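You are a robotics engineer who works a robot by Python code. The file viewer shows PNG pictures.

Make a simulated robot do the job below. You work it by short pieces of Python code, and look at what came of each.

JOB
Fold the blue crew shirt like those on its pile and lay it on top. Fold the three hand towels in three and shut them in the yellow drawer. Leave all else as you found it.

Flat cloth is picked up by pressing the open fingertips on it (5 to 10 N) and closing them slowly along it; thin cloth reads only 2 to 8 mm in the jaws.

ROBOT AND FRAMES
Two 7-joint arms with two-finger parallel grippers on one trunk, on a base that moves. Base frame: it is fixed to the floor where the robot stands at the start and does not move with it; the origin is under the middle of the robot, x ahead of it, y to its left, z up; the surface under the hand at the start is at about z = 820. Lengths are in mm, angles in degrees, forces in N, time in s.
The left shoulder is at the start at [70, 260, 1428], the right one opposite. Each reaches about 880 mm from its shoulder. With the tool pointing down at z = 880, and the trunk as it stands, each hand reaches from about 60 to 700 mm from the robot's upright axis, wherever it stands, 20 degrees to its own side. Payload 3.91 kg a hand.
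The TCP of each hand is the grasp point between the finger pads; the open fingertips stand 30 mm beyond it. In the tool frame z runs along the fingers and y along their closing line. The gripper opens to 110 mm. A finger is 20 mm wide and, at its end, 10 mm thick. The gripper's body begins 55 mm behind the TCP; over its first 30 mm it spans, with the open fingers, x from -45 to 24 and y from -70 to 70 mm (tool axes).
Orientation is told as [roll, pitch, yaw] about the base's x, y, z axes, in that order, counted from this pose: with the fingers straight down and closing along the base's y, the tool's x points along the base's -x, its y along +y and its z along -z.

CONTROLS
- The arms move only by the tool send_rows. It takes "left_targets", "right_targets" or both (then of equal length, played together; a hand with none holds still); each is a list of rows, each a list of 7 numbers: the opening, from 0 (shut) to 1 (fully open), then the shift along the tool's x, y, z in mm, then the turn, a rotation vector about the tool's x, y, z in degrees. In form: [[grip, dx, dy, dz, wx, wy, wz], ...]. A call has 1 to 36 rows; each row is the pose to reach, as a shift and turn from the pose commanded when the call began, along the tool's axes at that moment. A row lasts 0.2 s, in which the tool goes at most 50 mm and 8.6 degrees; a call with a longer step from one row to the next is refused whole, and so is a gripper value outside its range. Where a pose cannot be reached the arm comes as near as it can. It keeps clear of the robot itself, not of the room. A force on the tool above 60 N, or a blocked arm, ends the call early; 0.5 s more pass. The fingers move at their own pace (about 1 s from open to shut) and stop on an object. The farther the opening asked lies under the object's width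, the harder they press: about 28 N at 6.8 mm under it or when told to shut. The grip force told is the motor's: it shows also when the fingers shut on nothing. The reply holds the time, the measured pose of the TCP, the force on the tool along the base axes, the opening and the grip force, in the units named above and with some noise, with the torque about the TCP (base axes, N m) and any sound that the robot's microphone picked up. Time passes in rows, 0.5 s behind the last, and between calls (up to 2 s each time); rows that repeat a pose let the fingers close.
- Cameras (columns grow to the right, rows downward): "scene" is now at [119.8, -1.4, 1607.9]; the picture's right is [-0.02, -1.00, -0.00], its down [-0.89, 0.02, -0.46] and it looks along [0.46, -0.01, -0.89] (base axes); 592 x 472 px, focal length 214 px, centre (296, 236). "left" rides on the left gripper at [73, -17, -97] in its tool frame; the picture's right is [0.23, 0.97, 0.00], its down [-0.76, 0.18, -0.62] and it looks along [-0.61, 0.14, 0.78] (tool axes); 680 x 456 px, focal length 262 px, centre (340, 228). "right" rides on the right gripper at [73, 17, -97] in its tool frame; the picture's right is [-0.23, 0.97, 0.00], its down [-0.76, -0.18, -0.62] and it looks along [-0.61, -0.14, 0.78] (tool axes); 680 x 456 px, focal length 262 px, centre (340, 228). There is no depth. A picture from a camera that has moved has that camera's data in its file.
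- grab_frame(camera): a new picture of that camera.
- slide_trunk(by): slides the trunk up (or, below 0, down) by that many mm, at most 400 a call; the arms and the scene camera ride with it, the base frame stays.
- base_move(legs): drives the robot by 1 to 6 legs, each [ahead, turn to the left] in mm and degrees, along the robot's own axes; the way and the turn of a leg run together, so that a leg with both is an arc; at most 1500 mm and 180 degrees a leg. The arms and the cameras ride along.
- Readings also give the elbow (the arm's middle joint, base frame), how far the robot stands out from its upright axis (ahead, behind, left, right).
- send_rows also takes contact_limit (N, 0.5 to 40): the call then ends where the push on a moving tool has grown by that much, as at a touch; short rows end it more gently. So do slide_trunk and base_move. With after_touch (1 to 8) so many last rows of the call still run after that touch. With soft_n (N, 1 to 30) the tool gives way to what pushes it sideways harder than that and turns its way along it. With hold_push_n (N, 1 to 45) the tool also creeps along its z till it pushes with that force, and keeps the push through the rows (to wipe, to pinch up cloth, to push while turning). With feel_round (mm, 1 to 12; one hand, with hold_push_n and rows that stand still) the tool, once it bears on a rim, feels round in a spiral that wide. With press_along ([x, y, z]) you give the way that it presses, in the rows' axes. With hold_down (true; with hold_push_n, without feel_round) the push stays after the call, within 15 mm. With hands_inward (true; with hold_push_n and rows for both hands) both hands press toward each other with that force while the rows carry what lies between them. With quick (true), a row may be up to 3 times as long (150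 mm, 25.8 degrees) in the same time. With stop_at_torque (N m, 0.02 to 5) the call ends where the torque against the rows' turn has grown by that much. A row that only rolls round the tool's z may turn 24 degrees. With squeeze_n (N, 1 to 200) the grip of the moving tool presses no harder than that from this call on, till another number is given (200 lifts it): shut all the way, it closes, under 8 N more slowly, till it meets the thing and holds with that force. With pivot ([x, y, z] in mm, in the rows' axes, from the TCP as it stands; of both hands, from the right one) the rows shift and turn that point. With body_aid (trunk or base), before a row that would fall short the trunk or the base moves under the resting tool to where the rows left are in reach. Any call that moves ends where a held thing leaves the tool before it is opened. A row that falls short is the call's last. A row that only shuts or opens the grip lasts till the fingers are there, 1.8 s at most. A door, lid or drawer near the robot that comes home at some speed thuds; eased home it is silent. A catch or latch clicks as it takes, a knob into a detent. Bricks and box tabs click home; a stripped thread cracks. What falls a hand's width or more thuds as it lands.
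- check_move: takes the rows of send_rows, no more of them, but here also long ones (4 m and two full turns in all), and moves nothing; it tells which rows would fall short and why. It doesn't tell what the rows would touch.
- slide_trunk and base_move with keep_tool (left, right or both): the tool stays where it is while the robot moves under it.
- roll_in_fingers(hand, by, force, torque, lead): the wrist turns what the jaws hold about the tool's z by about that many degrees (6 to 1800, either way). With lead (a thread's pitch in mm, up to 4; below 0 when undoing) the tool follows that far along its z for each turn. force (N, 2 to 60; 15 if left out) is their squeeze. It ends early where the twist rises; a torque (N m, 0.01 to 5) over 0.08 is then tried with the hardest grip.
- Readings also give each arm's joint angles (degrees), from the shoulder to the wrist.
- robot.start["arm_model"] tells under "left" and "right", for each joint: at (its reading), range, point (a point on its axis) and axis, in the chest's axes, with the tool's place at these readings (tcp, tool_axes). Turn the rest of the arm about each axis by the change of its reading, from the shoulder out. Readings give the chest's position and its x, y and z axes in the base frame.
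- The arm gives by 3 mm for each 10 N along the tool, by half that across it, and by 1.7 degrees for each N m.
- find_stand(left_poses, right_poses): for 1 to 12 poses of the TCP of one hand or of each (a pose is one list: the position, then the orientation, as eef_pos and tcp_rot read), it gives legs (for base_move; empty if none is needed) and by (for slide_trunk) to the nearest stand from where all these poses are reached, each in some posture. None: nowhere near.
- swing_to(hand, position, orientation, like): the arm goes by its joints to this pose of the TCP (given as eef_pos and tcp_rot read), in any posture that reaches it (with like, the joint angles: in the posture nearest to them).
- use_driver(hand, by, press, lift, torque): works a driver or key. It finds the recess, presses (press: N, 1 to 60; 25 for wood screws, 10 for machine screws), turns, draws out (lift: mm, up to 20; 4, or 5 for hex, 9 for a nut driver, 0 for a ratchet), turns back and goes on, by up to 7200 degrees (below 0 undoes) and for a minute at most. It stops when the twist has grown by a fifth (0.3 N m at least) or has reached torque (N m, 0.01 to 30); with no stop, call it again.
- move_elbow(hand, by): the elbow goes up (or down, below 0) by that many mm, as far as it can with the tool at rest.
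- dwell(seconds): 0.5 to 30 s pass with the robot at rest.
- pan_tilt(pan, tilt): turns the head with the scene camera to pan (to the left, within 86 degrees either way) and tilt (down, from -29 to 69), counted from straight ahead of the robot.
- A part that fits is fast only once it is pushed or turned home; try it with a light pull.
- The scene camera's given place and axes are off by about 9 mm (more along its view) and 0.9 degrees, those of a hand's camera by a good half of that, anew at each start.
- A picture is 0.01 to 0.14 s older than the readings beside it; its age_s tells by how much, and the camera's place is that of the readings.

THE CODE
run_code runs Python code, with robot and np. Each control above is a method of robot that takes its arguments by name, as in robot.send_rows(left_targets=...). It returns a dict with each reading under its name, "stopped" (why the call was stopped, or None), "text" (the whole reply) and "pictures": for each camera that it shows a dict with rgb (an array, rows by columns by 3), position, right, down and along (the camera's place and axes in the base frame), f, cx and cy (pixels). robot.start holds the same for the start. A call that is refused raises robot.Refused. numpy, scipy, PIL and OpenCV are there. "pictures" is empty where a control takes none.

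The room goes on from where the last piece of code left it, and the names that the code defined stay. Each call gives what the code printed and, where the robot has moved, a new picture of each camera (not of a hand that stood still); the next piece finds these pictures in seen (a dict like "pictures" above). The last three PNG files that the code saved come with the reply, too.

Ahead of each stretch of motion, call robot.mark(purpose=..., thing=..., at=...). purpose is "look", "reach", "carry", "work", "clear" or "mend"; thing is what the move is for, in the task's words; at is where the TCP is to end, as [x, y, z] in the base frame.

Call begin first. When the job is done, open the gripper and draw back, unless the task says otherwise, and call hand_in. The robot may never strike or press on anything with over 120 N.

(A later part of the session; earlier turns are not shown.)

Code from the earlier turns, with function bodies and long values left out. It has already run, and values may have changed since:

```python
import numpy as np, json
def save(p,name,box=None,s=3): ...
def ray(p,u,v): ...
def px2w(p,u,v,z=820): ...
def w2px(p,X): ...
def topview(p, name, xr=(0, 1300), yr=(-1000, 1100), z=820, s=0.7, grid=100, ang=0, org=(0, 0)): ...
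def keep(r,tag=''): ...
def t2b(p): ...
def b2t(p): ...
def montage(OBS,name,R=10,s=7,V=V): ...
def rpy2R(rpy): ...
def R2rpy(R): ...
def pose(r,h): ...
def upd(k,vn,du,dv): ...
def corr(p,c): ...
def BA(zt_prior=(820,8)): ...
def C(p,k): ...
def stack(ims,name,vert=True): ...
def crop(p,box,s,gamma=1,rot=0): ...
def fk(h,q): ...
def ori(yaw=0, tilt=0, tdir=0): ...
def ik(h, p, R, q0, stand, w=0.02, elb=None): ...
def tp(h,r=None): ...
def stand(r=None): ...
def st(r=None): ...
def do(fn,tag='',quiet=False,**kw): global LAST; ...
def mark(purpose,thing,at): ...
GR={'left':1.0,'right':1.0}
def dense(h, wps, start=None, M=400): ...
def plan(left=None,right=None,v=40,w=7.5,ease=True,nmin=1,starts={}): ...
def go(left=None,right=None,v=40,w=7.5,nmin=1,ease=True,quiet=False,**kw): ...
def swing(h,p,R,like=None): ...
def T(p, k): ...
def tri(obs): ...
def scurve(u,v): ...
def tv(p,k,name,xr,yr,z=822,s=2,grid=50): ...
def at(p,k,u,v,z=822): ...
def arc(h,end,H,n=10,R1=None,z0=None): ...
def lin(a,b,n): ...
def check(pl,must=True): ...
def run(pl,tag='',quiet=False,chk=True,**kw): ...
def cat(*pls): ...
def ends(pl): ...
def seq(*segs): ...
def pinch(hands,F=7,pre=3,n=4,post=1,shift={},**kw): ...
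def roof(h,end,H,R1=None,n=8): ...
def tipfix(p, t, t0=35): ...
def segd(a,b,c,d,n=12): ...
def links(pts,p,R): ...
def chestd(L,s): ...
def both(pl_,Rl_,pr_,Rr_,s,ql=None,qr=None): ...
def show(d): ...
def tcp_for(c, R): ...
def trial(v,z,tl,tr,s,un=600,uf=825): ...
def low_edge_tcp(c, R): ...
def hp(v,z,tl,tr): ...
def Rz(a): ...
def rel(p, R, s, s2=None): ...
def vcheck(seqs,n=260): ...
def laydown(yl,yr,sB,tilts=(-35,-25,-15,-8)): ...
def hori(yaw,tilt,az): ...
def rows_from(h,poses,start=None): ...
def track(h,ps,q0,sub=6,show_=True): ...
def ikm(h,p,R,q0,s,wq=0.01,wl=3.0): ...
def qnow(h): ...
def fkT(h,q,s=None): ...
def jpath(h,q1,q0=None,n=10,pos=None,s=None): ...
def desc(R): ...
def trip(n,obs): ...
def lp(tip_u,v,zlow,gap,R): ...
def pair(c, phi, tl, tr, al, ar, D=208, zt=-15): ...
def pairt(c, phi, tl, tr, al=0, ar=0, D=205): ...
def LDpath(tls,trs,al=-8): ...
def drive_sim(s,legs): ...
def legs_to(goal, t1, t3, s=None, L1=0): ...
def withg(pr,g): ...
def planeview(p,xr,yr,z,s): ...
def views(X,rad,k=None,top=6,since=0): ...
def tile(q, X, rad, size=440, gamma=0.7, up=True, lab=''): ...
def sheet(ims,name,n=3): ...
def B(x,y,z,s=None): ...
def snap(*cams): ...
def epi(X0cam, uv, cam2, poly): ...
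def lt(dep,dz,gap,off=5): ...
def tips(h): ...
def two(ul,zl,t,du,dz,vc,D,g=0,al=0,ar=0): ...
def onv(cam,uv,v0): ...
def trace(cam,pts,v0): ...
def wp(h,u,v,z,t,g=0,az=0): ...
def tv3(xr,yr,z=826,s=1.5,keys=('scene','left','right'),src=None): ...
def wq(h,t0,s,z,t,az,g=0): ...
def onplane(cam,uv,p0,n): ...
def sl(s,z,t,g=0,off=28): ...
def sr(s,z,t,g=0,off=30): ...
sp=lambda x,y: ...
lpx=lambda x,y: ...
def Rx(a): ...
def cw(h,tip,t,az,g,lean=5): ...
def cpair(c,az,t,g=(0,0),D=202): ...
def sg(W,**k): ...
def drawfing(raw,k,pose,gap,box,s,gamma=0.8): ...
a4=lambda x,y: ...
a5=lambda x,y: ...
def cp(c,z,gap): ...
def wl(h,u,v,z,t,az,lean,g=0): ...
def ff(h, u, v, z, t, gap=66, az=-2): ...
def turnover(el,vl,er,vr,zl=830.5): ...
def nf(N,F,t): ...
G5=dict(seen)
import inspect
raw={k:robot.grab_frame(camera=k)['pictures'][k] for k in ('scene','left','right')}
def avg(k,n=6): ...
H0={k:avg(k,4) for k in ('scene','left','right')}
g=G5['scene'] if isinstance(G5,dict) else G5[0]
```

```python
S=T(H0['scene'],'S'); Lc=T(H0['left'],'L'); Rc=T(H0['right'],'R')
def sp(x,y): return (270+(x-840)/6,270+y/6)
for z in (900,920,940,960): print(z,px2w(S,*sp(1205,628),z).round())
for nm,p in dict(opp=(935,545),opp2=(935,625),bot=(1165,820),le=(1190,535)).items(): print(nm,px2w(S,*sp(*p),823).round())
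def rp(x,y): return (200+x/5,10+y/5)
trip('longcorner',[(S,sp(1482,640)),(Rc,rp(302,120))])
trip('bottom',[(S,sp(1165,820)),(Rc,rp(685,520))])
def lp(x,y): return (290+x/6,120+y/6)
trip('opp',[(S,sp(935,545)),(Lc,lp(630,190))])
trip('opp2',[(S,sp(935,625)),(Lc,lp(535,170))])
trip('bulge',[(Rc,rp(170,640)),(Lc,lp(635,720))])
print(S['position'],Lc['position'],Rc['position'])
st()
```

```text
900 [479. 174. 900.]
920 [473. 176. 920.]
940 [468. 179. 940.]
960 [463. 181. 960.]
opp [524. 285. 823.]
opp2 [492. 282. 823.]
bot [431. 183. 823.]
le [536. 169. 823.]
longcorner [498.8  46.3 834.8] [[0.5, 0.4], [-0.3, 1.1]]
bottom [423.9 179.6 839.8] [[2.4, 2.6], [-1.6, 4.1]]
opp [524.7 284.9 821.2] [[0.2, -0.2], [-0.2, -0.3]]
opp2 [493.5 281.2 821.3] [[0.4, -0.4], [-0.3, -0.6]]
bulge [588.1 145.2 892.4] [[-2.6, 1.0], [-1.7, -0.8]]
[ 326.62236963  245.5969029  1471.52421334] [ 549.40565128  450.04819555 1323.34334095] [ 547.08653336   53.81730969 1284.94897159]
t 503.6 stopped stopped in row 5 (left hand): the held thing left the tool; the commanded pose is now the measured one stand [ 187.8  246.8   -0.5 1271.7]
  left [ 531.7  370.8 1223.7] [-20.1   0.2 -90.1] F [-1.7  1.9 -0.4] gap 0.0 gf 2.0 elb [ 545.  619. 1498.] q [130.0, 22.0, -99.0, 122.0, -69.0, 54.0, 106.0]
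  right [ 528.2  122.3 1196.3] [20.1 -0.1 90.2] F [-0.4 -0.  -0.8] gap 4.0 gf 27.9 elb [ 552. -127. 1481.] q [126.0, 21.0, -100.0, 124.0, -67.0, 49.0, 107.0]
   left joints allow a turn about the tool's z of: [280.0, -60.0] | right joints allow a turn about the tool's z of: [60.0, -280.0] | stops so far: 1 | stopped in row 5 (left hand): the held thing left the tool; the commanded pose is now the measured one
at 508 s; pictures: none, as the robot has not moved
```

```python
import io,contextlib
def ok(pl):
    f=io.StringIO()
    with contextlib.redirect_stdout(f): r=check(pl,must=False)
    return r,f.getvalue()[:400]
Rt=wl('right',590,215,1185,-10,-40,0)
for az in (20,40,60,80):
    for lean in (-70,):
        R=wl('left',0,0,0,0,az,lean)[1]
        c=np.array([560,290,965.]); pre=c-R[:,2]*110
        pl=plan(left=[wl('left',500,420,1100,-10,az/2,lean/2,0.3),wl('left',*pre,0,az,lean,0.5),wl('left',*(c+R[:,2]*25),0,az,lean,0.5)],right=[Rt],v=45,w=8.3)
        print(az,lean,pre.round(),ok(pl))
```

```text
20 -70 [ 525.  387. 1003.] (False, 'check n=14: left hand would fall short: row 5, 6, 7, 8, 9, 10, 11, 12, 13, 14 (row 5: joint 3, 4 at its end (1 is at the shoulder); short by 23.0 mm and 8.0 degrees; another posture of the arm reaches the last pose; with body_aid the robot looks for a place from which the rows are in reach)\n')
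40 -70 [ 494.  369. 1003.] (False, 'check n=15: left hand would fall short: row 4, 5, 6, 7, 8, 9, 10, 11, 12, 13, 14, 15 (row 4: joint 4 at its end (1 is at the shoulder); short by 7.0 mm and 2.0 degrees; another posture of the arm reaches the last pose; with body_aid the robot looks for a place from which the rows are in reach)\n')
60 -70 [ 470.  342. 1003.] (False, 'check n=17: left hand would fall short: row 5, 6, 7, 8, 9, 10, 11, 12, 13, 14, 15, 16, 17 (row 5: joint 3, 4 at its end (1 is at the shoulder); short by 18.0 mm and 8.0 degrees; another posture of the arm reaches the last pose; with body_aid the robot looks for a place from which the rows are in reach)\n')
80 -70 [ 458.  308. 1003.] (False, 'check n=19: left hand would fall short: row 5, 6, 7, 8, 9, 10, 11, 12, 13, 14, 15, 16, 17, 18, 19 (row 5: joint 4 at its end (1 is at the shoulder); short by 16.0 mm and 7.0 degrees; another posture of the arm reaches the last pose; with body_aid the robot looks for a place from which the rows are in reach)\n')
at 508 s; pictures: scene
```

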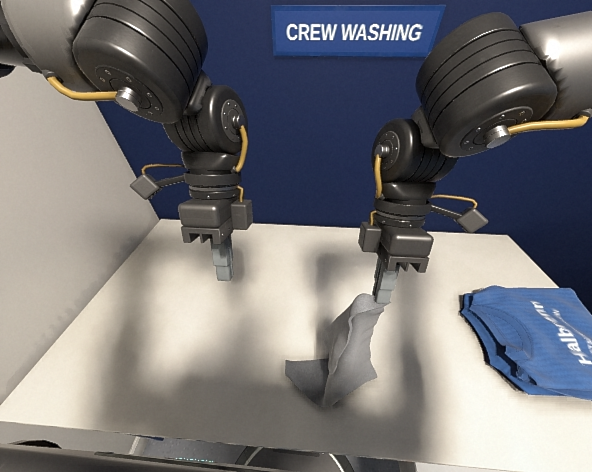

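```python
am=robot.start['arm_model']['left']
print(am)
for cu,cv_ in ((660,230),(720,200),(720,260)):
  Rt=wl('right',cu+30,cv_-70,1185,0,-40,0)
  for az in (20,45,70):
    for lean in (-65,):
        R=wl('left',0,0,0,0,az,lean)[1]
        c=np.array([cu,cv_,965.]); pre=c-R[:,2]*100
        pl=plan(left=[wl('left',(521+pre[0])/2+20,400,1100,-10,az/2,lean/2,0.3),wl('left',*pre,0,az,lean,0.5),wl('left',*(c+R[:,2]*25),0,az,lean,0.5)],right=[Rt],v=45,w=8.3)
        print(cu,cv_,az,lean,pre.round(),ok(pl))
```

```text
{'at': [25.2, -6.82, 2.96, 83.74, -22.06, -110.15, 21.03], 'range': [[-66.0, 170.0], [-23.0, 147.0], [-147.0, 147.0], [2.0, 144.0], [-84.0, 84.0], [-115.0, 115.0], [-172.0, 172.0]], 'point': [[69.7, 187.9, 0.1], [69.7, 260.2, 0.1], [117.7, 246.8, -101.9], [257.8, 216.9, -326.9], [487.6, 221.8, -281.9], [555.5, 195.7, -255.2], [555.5, 195.7, -310.2]], 'axis': [[0.0, -1.0, 0.0001], [0.9048, 0.0, 0.4259], [-0.4229, 0.1188, 0.8984], [-0.0038, -0.9916, 0.1294], [-0.3215, 0.1237, 0.9388], [-0.3592, -0.9333, 0.0], [-0.0001, 0.0, 1.0]], 'slides': [False, False, False, False, False, False, False], 'tcp': [555.5, 195.7, -445.2], 'tool_axes': [[-1.0, 0.0003, -0.0001], [0.0003, 1.0, 0.0], [0.0001, 0.0, -1.0]]}
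660 230 20 -65 [ 629.  315. 1007.] (True, 'check n=13: every row is in reach\n')
660 230 45 -65 [ 596.  294. 1007.] (False, 'check n=15: left hand would fall short: row 8, 9, 10, 11, 12 (row 8: joint 4 at its end (1 is at the shoulder); short by 25.0 mm and 7.0 degrees; another posture of the arm reaches the last pose; with body_aid the robot looks for a place from which the rows are in reach)\n')
660 230 70 -65 [ 575.  261. 1007.] (False, 'check n=17: left hand would fall short: row 7, 8, 9, 10, 11, 12, 13, 14, 15, 16, 17 (row 7: joint 4 at its end (1 is at the shoulder); short by 14.0 mm and 7.0 degrees; another posture of the arm reaches the last pose; with body_aid the robot looks for a place from which the rows are in reach)\n')
720 200 20 -65 [ 689.  285. 1007.] (True, 'check n=13: every row is in reach\n')
720 200 45 -65 [ 656.  264. 1007.] (True, 'check n=15: every row is in reach\n')
720 200 70 -65 [ 635.  231. 1007.] (False, 'check n=17: left hand would fall short: row 9, 10, 11, 12, 13, 14, 15, 16, 17 (row 9: joint 3, 4 at its end (1 is at the shoulder); short by 32.0 mm and 8.0 degrees; another posture of the arm reaches the last pose; with body_aid the robot looks for a place from which the rows are in reach)\n')
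720 260 20 -65 [ 689.  345. 1007.] (True, 'check n=13: every row is in reach\n')
720 260 45 -65 [ 656.  324. 1007.] (True, 'check n=15: every row is in reach\n')
720 260 70 -65 [ 635.  291. 1007.] (False, 'check n=17: left hand would fall short: row 9, 10, 11, 12, 13, 14, 15 (row 9: joint 3, 4 at its end (1 is at the shoulder); short by 24.0 mm and 8.0 degrees; another posture of the arm reaches the last pose; with body_aid the robot looks for a place from which the rows are in reach)\n')
at 508 s; pictures: scene
```

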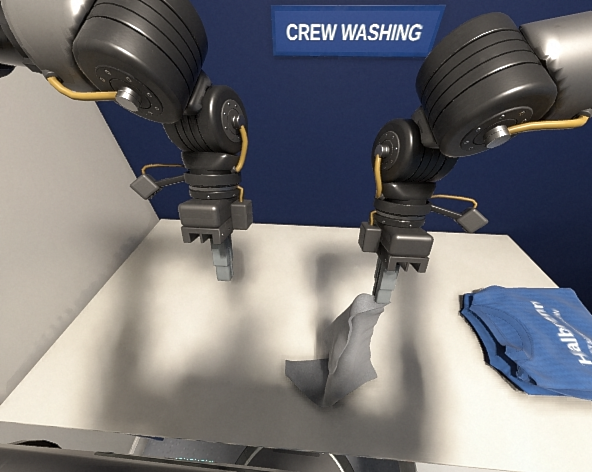

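```python
Rt=wl('right',740,185,1190,0,-50,0)
az,lean=30,-65
R=wl('left',0,0,0,0,az,lean)[1]
c=np.array([715,255,965.]); pre=c-R[:,2]*135
pl=plan(left=[wl('left',590,410,1110,-10,az/2,lean/2,0.3),wl('left',*pre,0,az,lean,0.55)],right=[Rt],v=30,w=7)
print(pre,ok(pl))
mark('mend','grey hand towel',wl('left',*pre,0,az,lean,0.55)[0])
r=run(pl,squeeze_n=25)
```

```text
[ 653.82422438  360.95955157 1022.05346533] (True, 'check n=13: every row is in reach\n')
check n=13: every row is in reach
t 511.6 stopped None stand [ 189.   246.8   -0.5 1271.4]
  left [ 641.3  384.6 1034.2] [  0.3 -64.8 -60.2] F [ 1.8 -1.5  1.2] gap 59.0 gf 0.0 elb [ 467.  818. 1205.] q [74.0, 60.0, -103.0, 134.0, -5.0, -20.0, 72.0]
  right [ 741.2  184.3 1220. ] [ 0.1 -0.2 40.2] F [-0.4  0.1 -0.9] gap 3.9 gf 27.8 elb [ 559.    5. 1500.] q [129.0, 1.0, -119.0, 79.0, -70.0, 44.0, 125.0]
   left joints allow a turn about the tool's z of: [240.0, -100.0] | right joints allow a turn about the tool's z of: [50.0, -320.0] | stops so far: 1
at 512 s; pictures: scene, right, left
```

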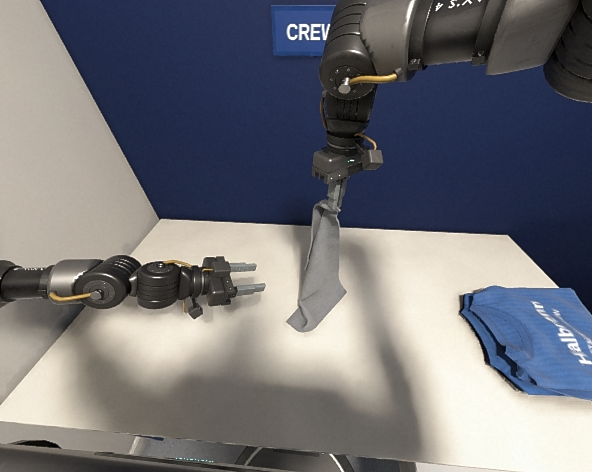

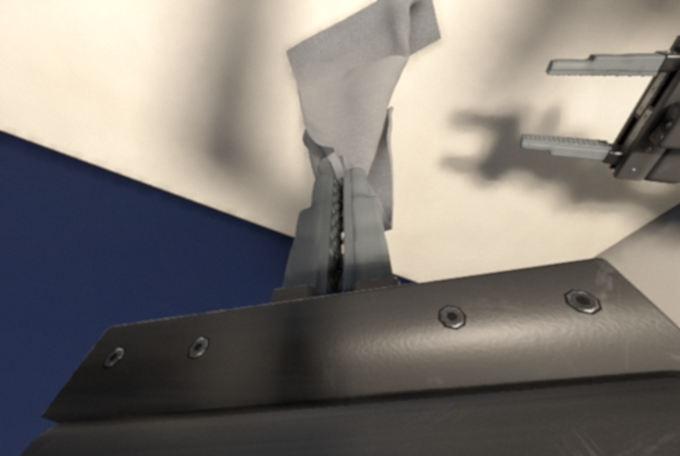

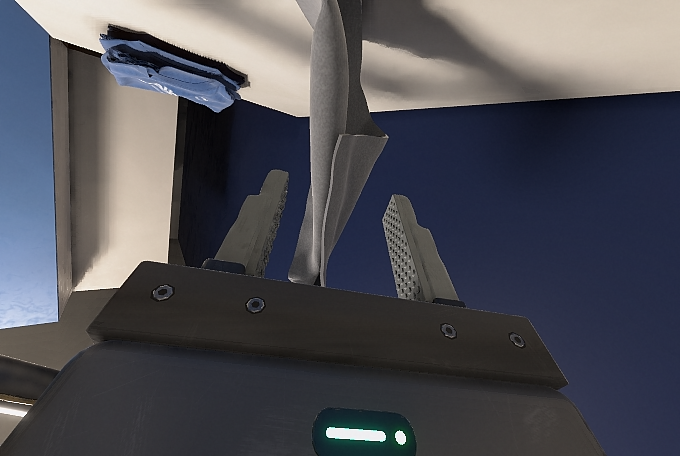

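```python
H1={k:avg(k,4) for k in ('scene','left','right')}
crop(H1['scene'],(260,180,380,345),6,0.9).save('a.png')
crop(H1['left'],(260,0,440,300),4,0.6,180).save('b.png')
crop(H1['right'],(260,0,460,260),4,0.9).save('c.png')
```

```text
at 513 s; pictures: a.png, b.png, c.png
```

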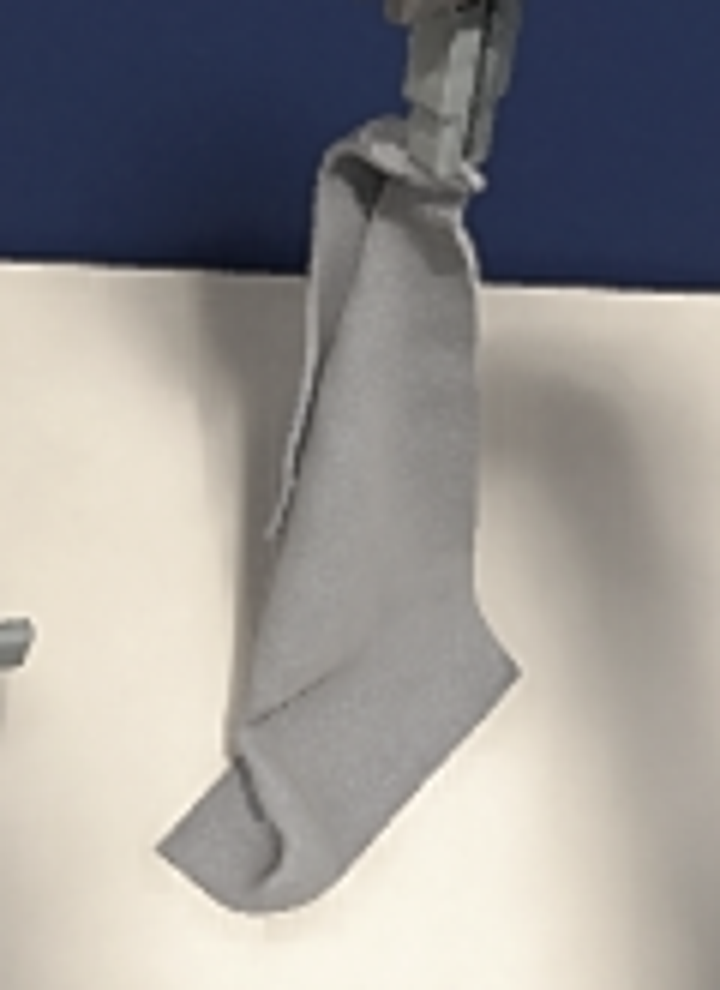

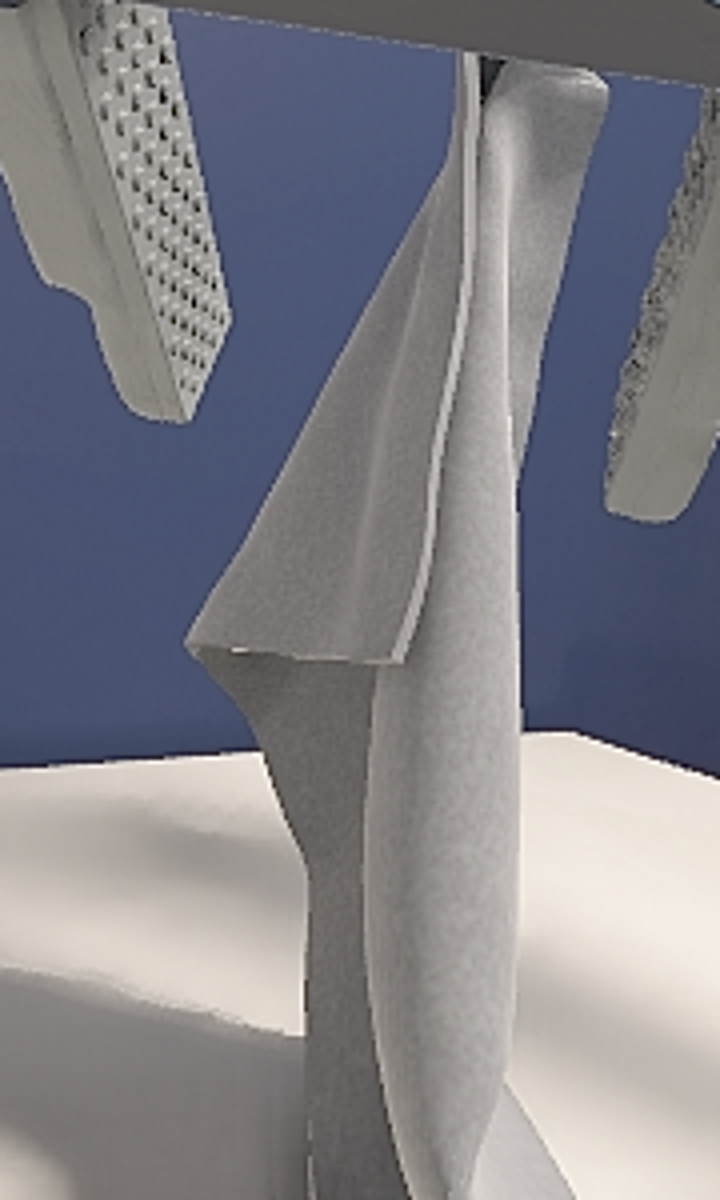

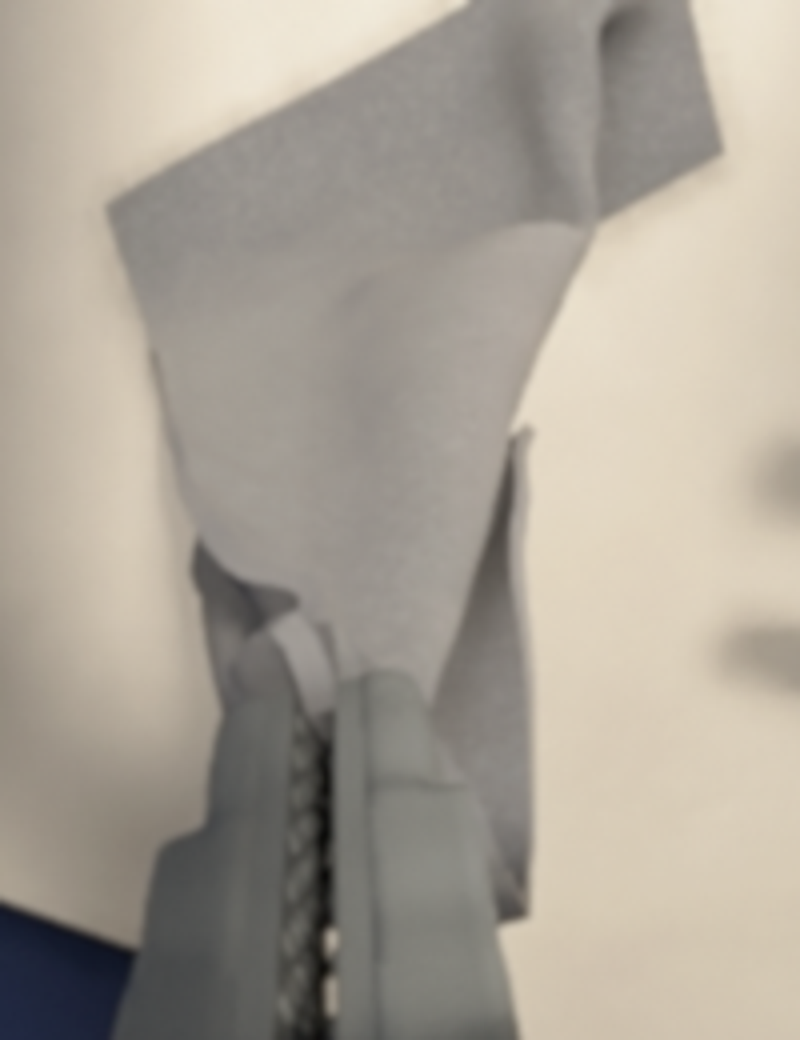

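```python
S=T(H1['scene'],'S'); Lc=T(H1['left'],'L'); Rc=T(H1['right'],'R')
sp=lambda x,y:(260+x/6,180+y/6); lp=lambda x,y:(440-x/4,300-y/4); rp=lambda x,y:(260+x/4,y/4)
Xc=trip('corner',[(S,sp(272,538)),(Lc,lp(399,660)),(Rc,rp(530,428))])
trip('cornerSL',[(S,sp(272,538)),(Lc,lp(399,660))]);trip('cornerLR',[(Lc,lp(399,660)),(Rc,rp(530,428))])
edgeS=[sp(*p) for p in [(272,538),(290,480),(300,420),(313,340),(315,250),(322,175)]]
for p in [(420,590),(435,480),(455,350),(468,250),(468,100)]:
    print('edge',p,*[np.round(x,1) for x in epi(Lc,lp(*p),S,edgeS)])
# bulge
d=ray(Lc,*lp(190,645)); d/=np.linalg.norm(d)
for t in (280,320,360,400):
    X=Lc['position']+t*d; print('bulge',t,X.round(),((w2px(S,X)[0]-[260,180])*6).round(),((w2px(Rc,X)[0]-[260,0])*4).round(), np.linalg.norm(X-Xc).round())
# long edge direction
d=ray(Lc,*lp(235,650)); d/=np.linalg.norm(d)
for t in (260,280,300,320,360):
    X=Lc['position']+t*d; print('le',t,X.round(),((w2px(S,X)[0]-[260,180])*6).round(),((w2px(Rc,X)[0]-[260,0])*4).round(), np.linalg.norm(X-Xc).round())
print(Lc['position'],Rc['position'],S['position'])
trip('oppcorner',[(S,sp(158,850)),(Rc,rp(722,152))]);trip('longcorner',[(S,sp(520,675)),(Rc,rp(108,207))]); trip('ridgefoot',[(S,sp(230,745)),(Rc,rp(595,222))])
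```

```text
corner [726.7 245.4 970. ] [[-0.5, -0.5], [-1.3, -1.0], [-0.6, -0.1]]
cornerSL [727.4 244.6 969.5] [[-0.2, -0.6], [-1.1, -1.2]]
cornerLR [726.9 246.4 970.5] [[-0.7, -0.4], [0.0, 0.7]]
edge (420, 590) [730.1 239.9 988.7] 0.1
edge (435, 480) [ 735.1  235.8 1018.6] 0.1
edge (455, 350) [ 739.2  232.7 1057.2] 0.1
edge (468, 250) [ 743.2  230.5 1089.2] 0.1
edge (468, 100) [ 754.   231.6 1139.8] 0.1
bulge 280 [761. 289. 965.] [187. 484.] [577. 584.] 56.0
bulge 320 [789. 261. 960.] [243. 453.] [460. 614.] 65.0
bulge 360 [818. 234. 954.] [296. 425.] [351. 641.] 93.0
bulge 400 [846. 206. 948.] [345. 398.] [250. 666.] 127.0
le 260 [740. 296. 969.] [170. 511.] [634. 540.] 52.0
le 280 [753. 281. 966.] [201. 495.] [572. 554.] 45.0
le 300 [767. 267. 963.] [230. 480.] [511. 567.] 46.0
le 320 [780. 252. 961.] [259. 466.] [452. 581.] 55.0
le 360 [807. 224. 955.] [314. 438.] [340. 605.] 85.0
[ 563.23309015  483.47453394 1004.85316316] [ 680.09423537  151.42155776 1309.25479589] [ 326.65299429  245.81724652 1471.22587293]
oppcorner [632.6 295.4 825.2] [[-0.1, -0.1], [-0.2, -0.4]]
longcorner [754.1  95.8 819.6] [[-0.1, -0.0], [-0.1, -0.2]]
ridgefoot [673.3 259.3 861.4] [[0.4, 0.2], [0.5, 0.7]]
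at 513 s; pictures: none, as the robot has not moved
```

```python
Rt=wl('right',762,255,1182,0,-68,0)
az,lean=50,-68
R=wl('left',0,0,0,0,az,lean)[1]
c=np.array([750,305,975.]); pre=c-R[:,2]*85
pl=plan(left=[wl('left',*pre,0,az,lean,0.4)],right=[Rt],v=16,w=4)
print(pre,ok(pl))
R=wl('left',0,0,0,0,az,lean)[1]
print(ok(plan(left=[wl('left',*pre,0,az,lean,0.4),wl('left',*(c+R[:,2]*25),0,az,lean,0.4)],right=[Rt],v=16,w=4)))
```

```text
[ 689.62755664  355.65849496 1006.84156044] (True, 'check n=7: every row is in reach\n')
(True, 'check n=14: every row is in reach\n')
at 513 s; pictures: scene
```

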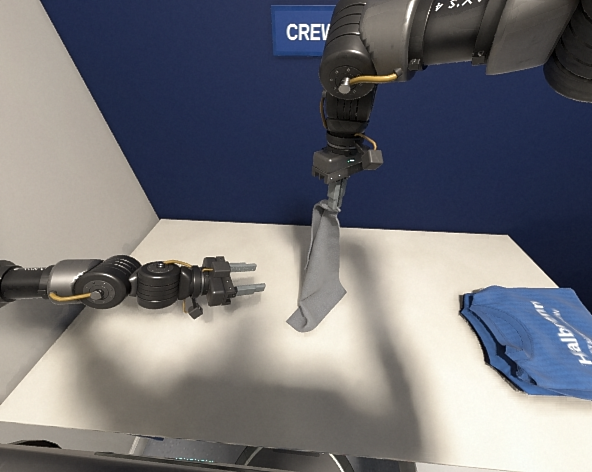

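```python
mark('mend','grey hand towel',wl('left',*pre,0,az,lean,0.4)[0])
r=run(pl,chk=False)
```

```text
t 515.4 stopped None stand [ 189.   246.9   -0.5 1272.2]
  left [ 668.5  373.7 1018.4] [ -1. -68. -39.] F [ 2.  -3.   0.5] gap 45.0 gf 0.1 elb [ 480.  788. 1141.] q [60.0, 53.0, -98.0, 135.0, 15.0, -45.0, 61.0]
  right [ 762.9  255.6 1212. ] [-0.2  0.3 21.8] F [-0.2 -0.2 -0.7] gap 3.9 gf 28.3 elb [ 558.   97. 1475.] q [127.0, -14.0, -125.0, 60.0, -70.0, 52.0, 139.0]
   left joints allow a turn about the tool's z of: [230.0, -110.0] | right joints allow a turn about the tool's z of: [40.0, -340.0] | stops so far: 1
at 516 s; pictures: scene, right, left
```

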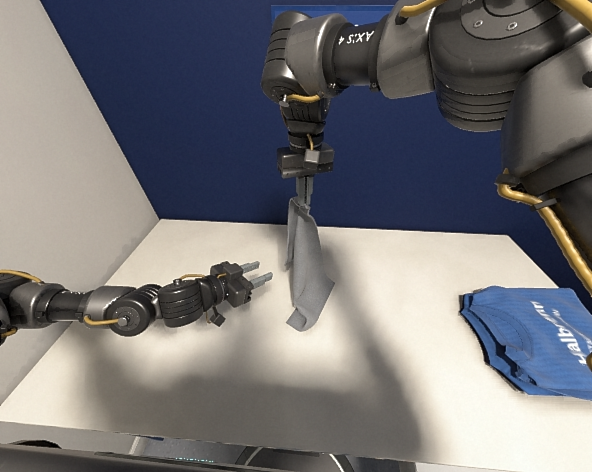

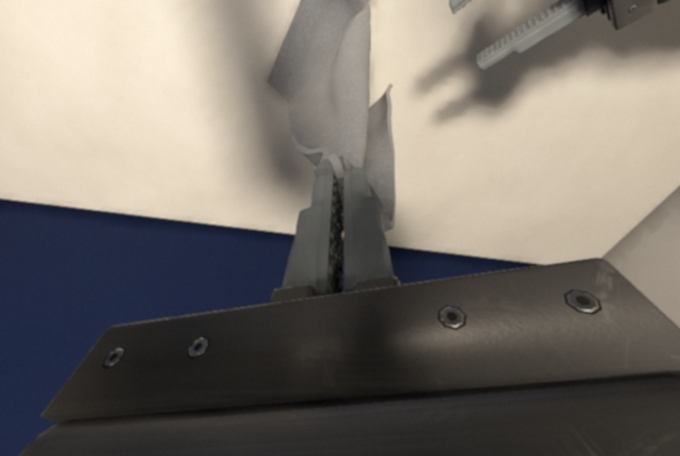

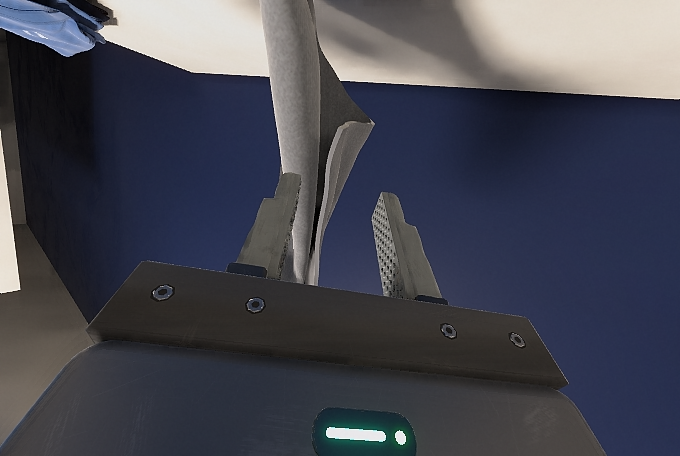

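```python
H2={k:avg(k,4) for k in ('scene','left','right')}
crop(H2['scene'],(240,180,360,345),6,0.9).save('a.png')
crop(H2['left'],(240,0,460,300),4,0.6,180).save('b.png')
crop(H2['right'],(260,0,520,260),4,0.9).save('c.png')
```

```text
at 518 s; pictures: a.png, b.png, c.png
```

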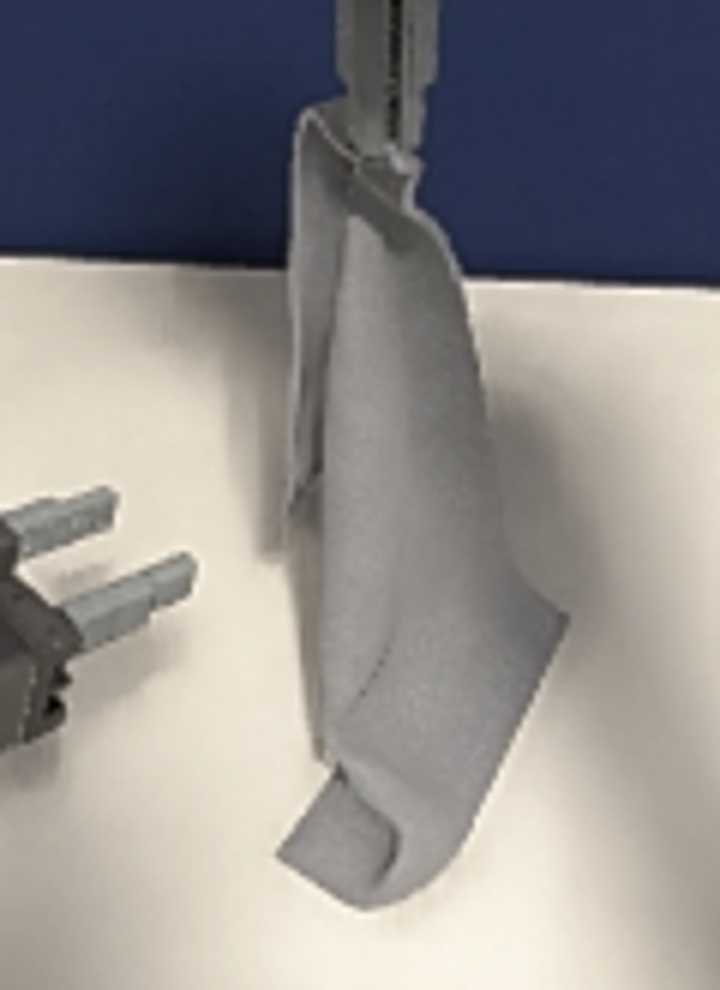

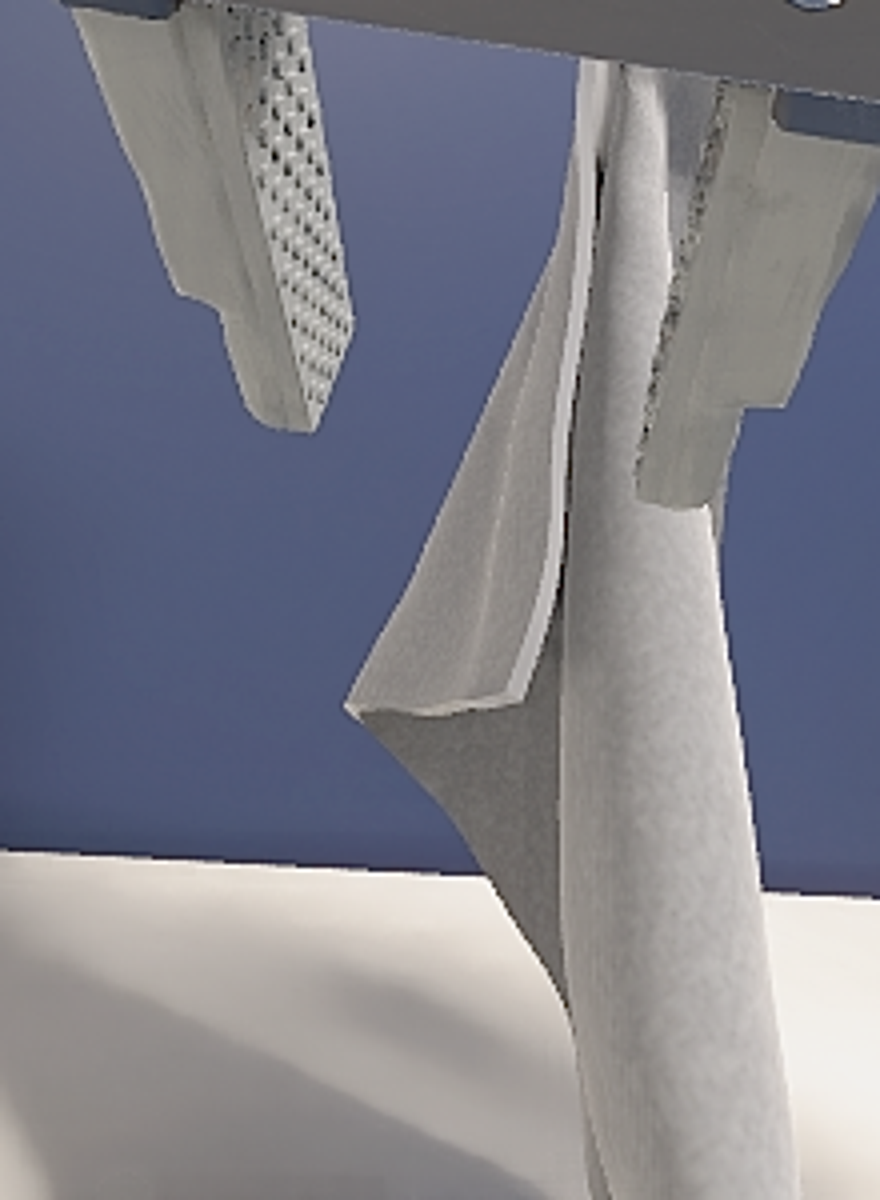

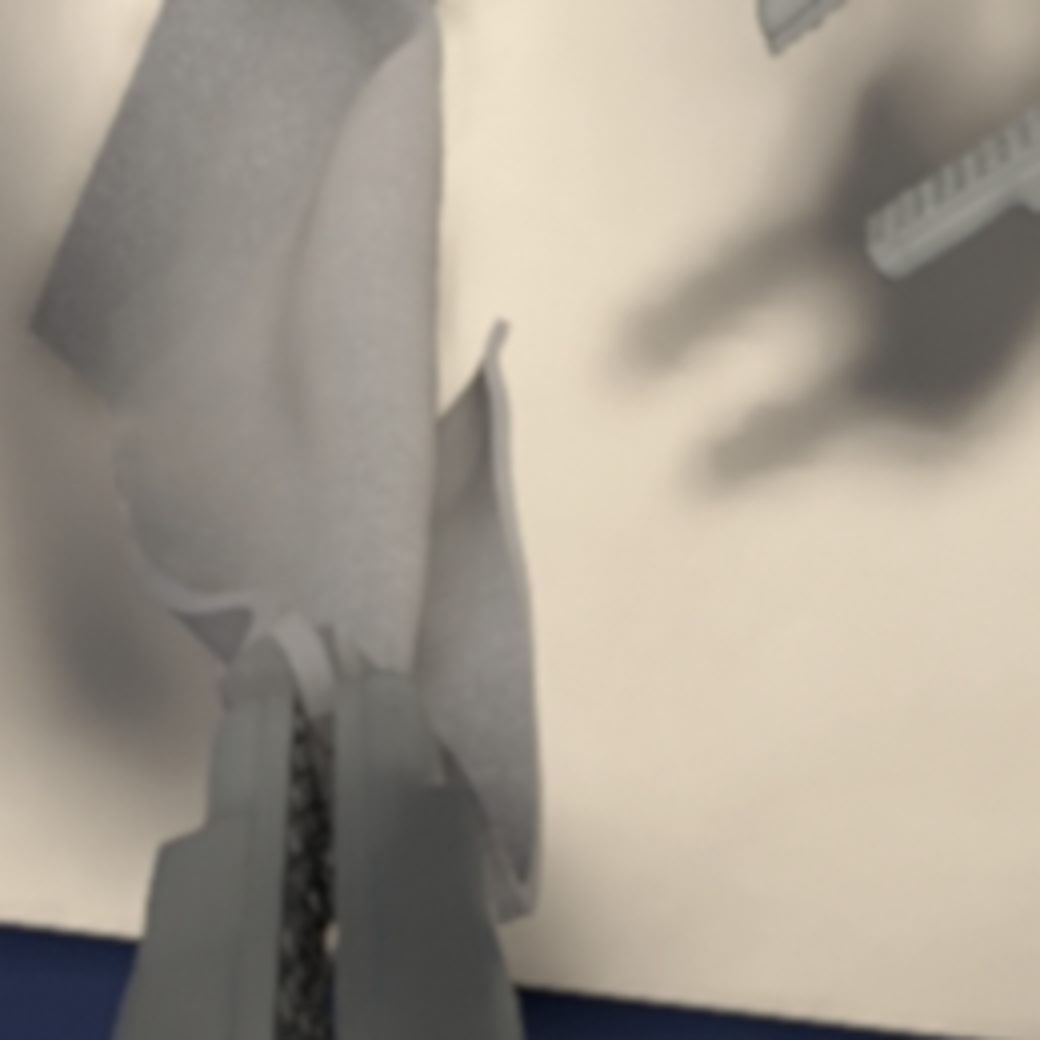

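```python
S=T(H2['scene'],'S'); Lc=T(H2['left'],'L'); Rc=T(H2['right'],'R')
sp=lambda x,y:(240+x/6,180+y/6); lp=lambda x,y:(460-x/4,300-y/4); rp=lambda x,y:(260+x/4,y/4)
Xc=trip('corner',[(S,sp(290,540)),(Lc,lp(514,700)),(Rc,rp(503,320))])
trip('cornerLR',[(Lc,lp(514,700)),(Rc,rp(503,320))])
edgeR=[rp(*p) for p in [(503,320),(490,365),(500,420),(505,500),(522,590),(530,720),(528,900)]]
for p in [(530,650),(545,600),(557,520),(560,430),(575,300),(590,180)]:
    print('edge',p,*[np.round(x,1) for x in epi(Lc,lp(*p),Rc,edgeR)])
for p in [(470,707),(430,713),(400,712)]:
    print('long',p,*[np.round(x,1) for x in epi(Lc,lp(*p),Rc,[rp(503,320),rp(487,370),rp(440,425)])])
    print('longS',p,*[np.round(x,1) for x in epi(Lc,lp(*p),S,[sp(290,540),sp(292,510),sp(322,475)])])
for p in [(562,620),(562,700),(562,800)]:
    print('ridge',p,*[np.round(x,1) for x in epi(Lc,lp(*p),Rc,[rp(437,20),rp(437,430),rp(420,650)])])
    print('ridgeS',p,*[np.round(x,1) for x in epi(Lc,lp(*p),S,[sp(340,260),sp(323,450),sp(322,750)])])
print(Lc['position'],Rc['position'])
```

```text
corner [738.  299.8 958.8] [[-1.3, -2.2], [-3.3, -5.9], [-1.1, -2.9]]
cornerLR [740.5 301.6 962.2] [[-0.6, -0.3], [0.3, 0.4]]
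edge (530, 650) [742.2 299.4 972.2] 0.1
edge (545, 600) [743.1 297.4 982.5] 0.1
edge (557, 520) [747.4 295.1 999.5] 0.0
edge (560, 430) [ 752.1  295.5 1019.5] 0.1
edge (575, 300) [ 758.1  294.3 1051.8] 0.1
edge (590, 180) [ 763.2  293.5 1084.9] 0.1
long (470, 707) [770.7 291.  956. ] 0.0
longS (470, 707) [780.  284.3 954.8] 0.8
long (430, 713) [776.4 297.5 952.6] 6.2
longS (430, 713) [789.3 288.9 950.8] 2.7
long (400, 712) [779.9 303.2 951.4] 11.2
longS (400, 712) [795.8 293.3 949.1] 4.3
ridge (562, 620) [753.6 283.4 979.1] 0.2
ridgeS (562, 620) [756.7 280.8 979.1] 0.2
ridge (562, 700) [748.  283.8 963.1] 0.3
ridgeS (562, 700) [752.6 280.  962.7] 0.1
ridge (562, 800) [741.8 284.1 944.8] 0.4
ridgeS (562, 800) [746.  280.4 943.9] 0.4
[562.83458144 438.68846028 982.41475587] [ 695.06066973  244.54130027 1301.73183896]
at 518 s; pictures: none, as the robot has not moved
```

```python
az,lean=60,-74
R=wl('left',0,0,0,0,az,lean)[1]; d=R[:,2]; n=Rz(az)@[1,0,0]
E=np.array([742.5,299.2,977.])
W=[wl('left',*(E-35*d+10*n),0,az-3,lean+2,0.32),wl('left',*(E+5*d+10*n),0,az,lean,0.3),wl('left',*(E+33*d+14*n),0,az,lean,0.3)]
pl=plan(left=W,v=16,w=4)
mark('reach','grey hand towel',W[-1][0])
r=run(pl)
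H3={k:avg(k,3) for k in ('scene','left','right')}
crop(H3['scene'],(250,200,340,320),8,0.9).save('a.png')
crop(H3['left'],(240,60,460,300),4,0.6,180).save('b.png')
crop(H3['right'],(300,0,500,200),5,0.9).save('c.png')
```

```text
check n=9: every row is in reach
t 520.7 stopped None stand [ 189.   246.9   -0.5 1271.7]
  left [752.  309.  976.1] [  0.5 -74.1 -30.6] F [ 2.7 -3.3  0.1] gap 34.0 gf 0.2 elb [ 517.  691. 1060.] q [50.0, 34.0, -93.0, 114.0, 32.0, -46.0, 48.0]
  right [ 762.9  255.5 1212. ] [-0.2  0.3 21.9] F [-0.2 -0.2 -0.9] gap 3.9 gf 28.2 elb [ 558.   97. 1474.] q [127.0, -14.0, -125.0, 60.0, -70.0, 52.0, 139.0]
   left joints allow a turn about the tool's z of: [240.0, -160.0] | stops so far: 1
at 521 s; pictures: scene, left, a.png, b.png, c.png
```

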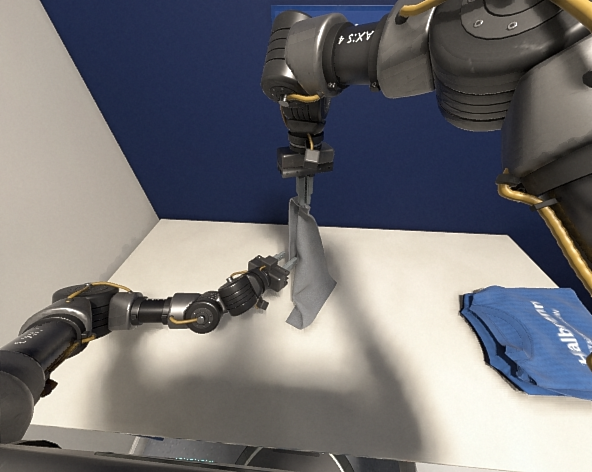

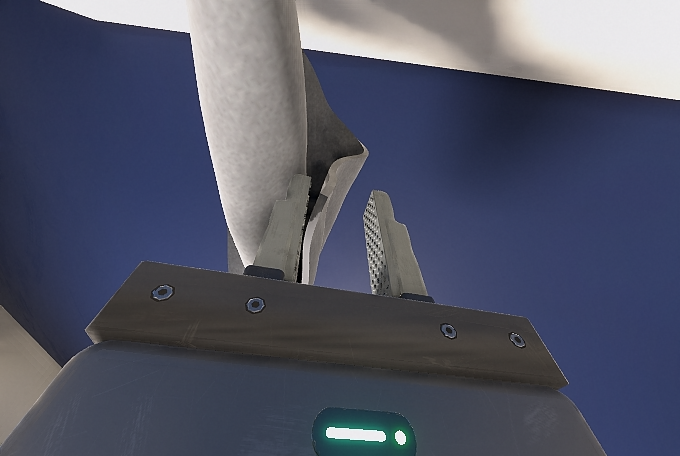

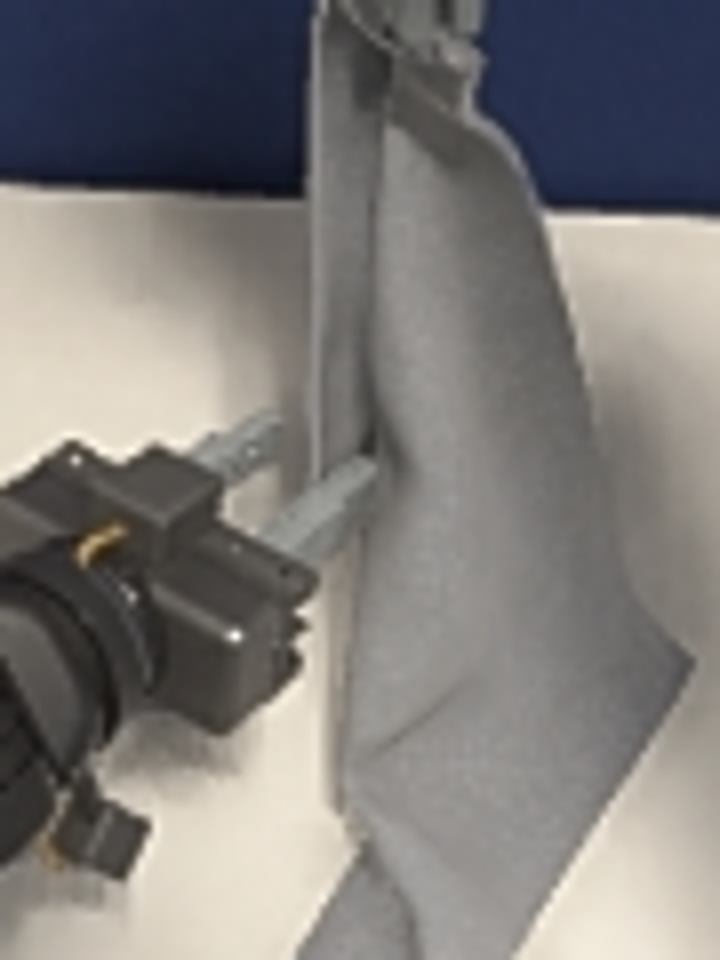

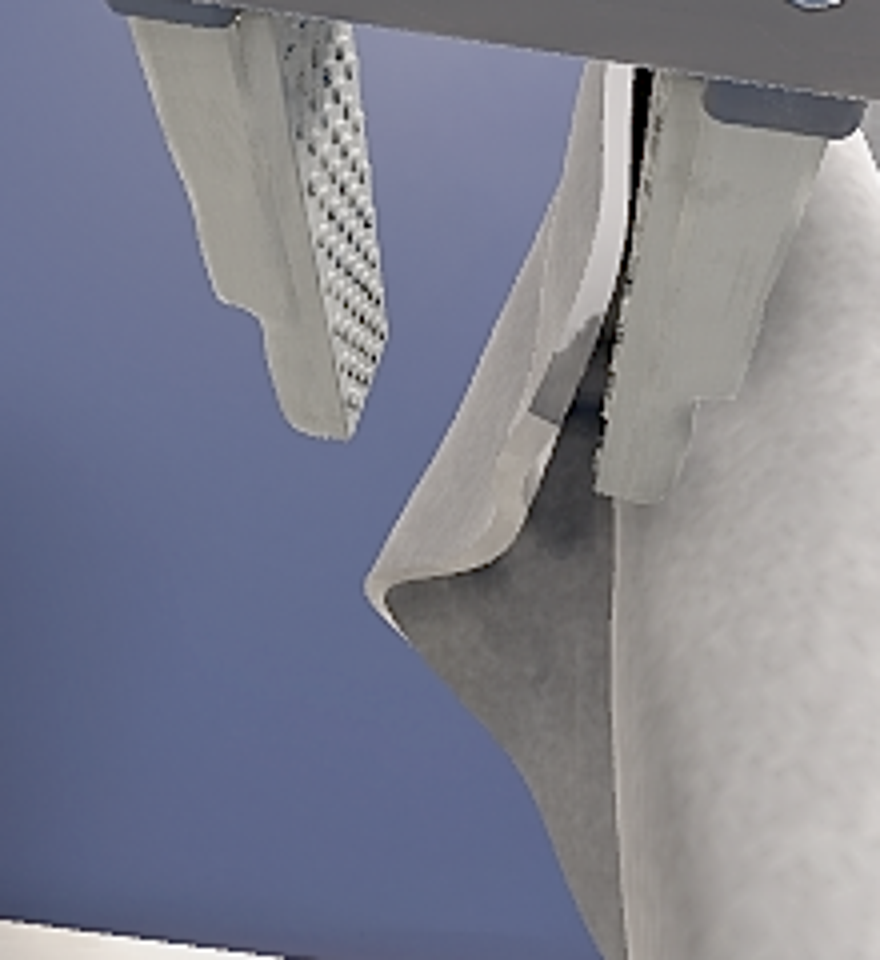

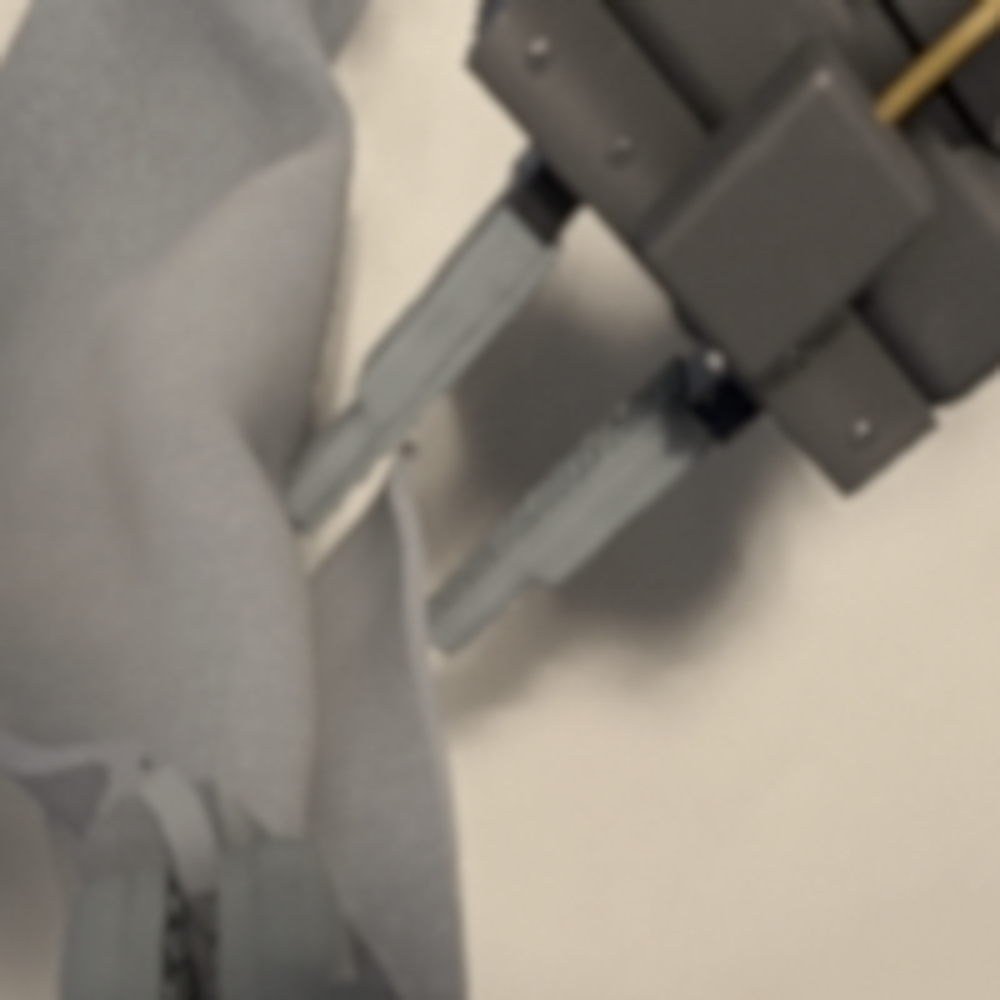

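```python
S=T(H3['scene'],'S'); Lc=T(H3['left'],'L'); Rc=T(H3['right'],'R')
lp=lambda x,y:(460-x/4,300-y/4); rp=lambda x,y:(300+x/5,y/5)
Xc=trip('corner',[(Lc,lp(545,418)),(Rc,rp(408,450))])
p,R=tp('left'); print('tool',(R.T@(Xc-p)).round(1))
edgeR=[rp(*q) for q in [(408,450),(392,485),(410,540),(420,660),(445,780)]]
for q in [(575,340),(600,290),(615,220)]:
    X,e=epi(Lc,lp(*q),Rc,edgeR); print('edge',(R.T@(X-p)).round(1),round(e,1))
for q in [(525,470),(515,515)]:
    X,e=epi(Lc,lp(*q),Rc,[rp(408,450),rp(385,500),rp(312,575)]); print('long',(R.T@(X-p)).round(1),round(e,1))
```

```text
corner [750.8 298.8 961. ] [[0.6, 0.3], [-0.2, -0.2]]
tool [13.4 -9.5  8.1]
edge [  3.7 -11.5   4.8] 0.1
edge [ -2.8 -13.3   2.3] 0.4
edge [-17.3 -13.2   5. ] 0.1
long [ 8.  -6.8 31.9] 0.1
long [11.2 -6.2 40. ] 0.0
at 521 s; pictures: none, as the robot has not moved
```

```python
rows=[[0.24,-2.5,0,3,0,0,0],[0.16,-5,0,6,0,0,0],[0.08,-5,-1,6,0,0,0],[0,-5,-1,6,0,0,0],[0,-5,-1,6,0,0,0],[0,-5,-1,6,0,0,0]]
r=do('send_rows','close',left_targets=rows,squeeze_n=25); GR['left']=0
H4={k:avg(k,3) for k in ('scene','left','right')}
crop(H4['scene'],(250,200,340,320),8,0.9).save('a.png')
crop(H4['left'],(240,60,460,300),4,0.6,180).save('b.png')
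crop(H4['right'],(300,0,500,200),5,0.9).save('c.png')
```

```text
t 523.4 stopped None stand [ 189.1  247.    -0.5 1271.7]
  left [758.8 304.5 979.4] [  0.3 -74.  -30.3] F [ 2.6 -3.  -0.2] gap 3.0 gf 27.9 elb [ 522.  687. 1063.] q [51.0, 34.0, -92.0, 114.0, 30.0, -46.0, 50.0]
  right [ 762.9  255.6 1212. ] [-0.2  0.3 21.9] F [-0.2 -0.2 -0.9] gap 3.9 gf 27.6 elb [ 558.   97. 1474.] q [127.0, -14.0, -125.0, 60.0, -70.0, 52.0, 139.0]
   left joints allow a turn about the tool's z of: [240.0, -160.0] | stops so far: 1
at 524 s; pictures: scene, left, a.png, b.png, c.png
```

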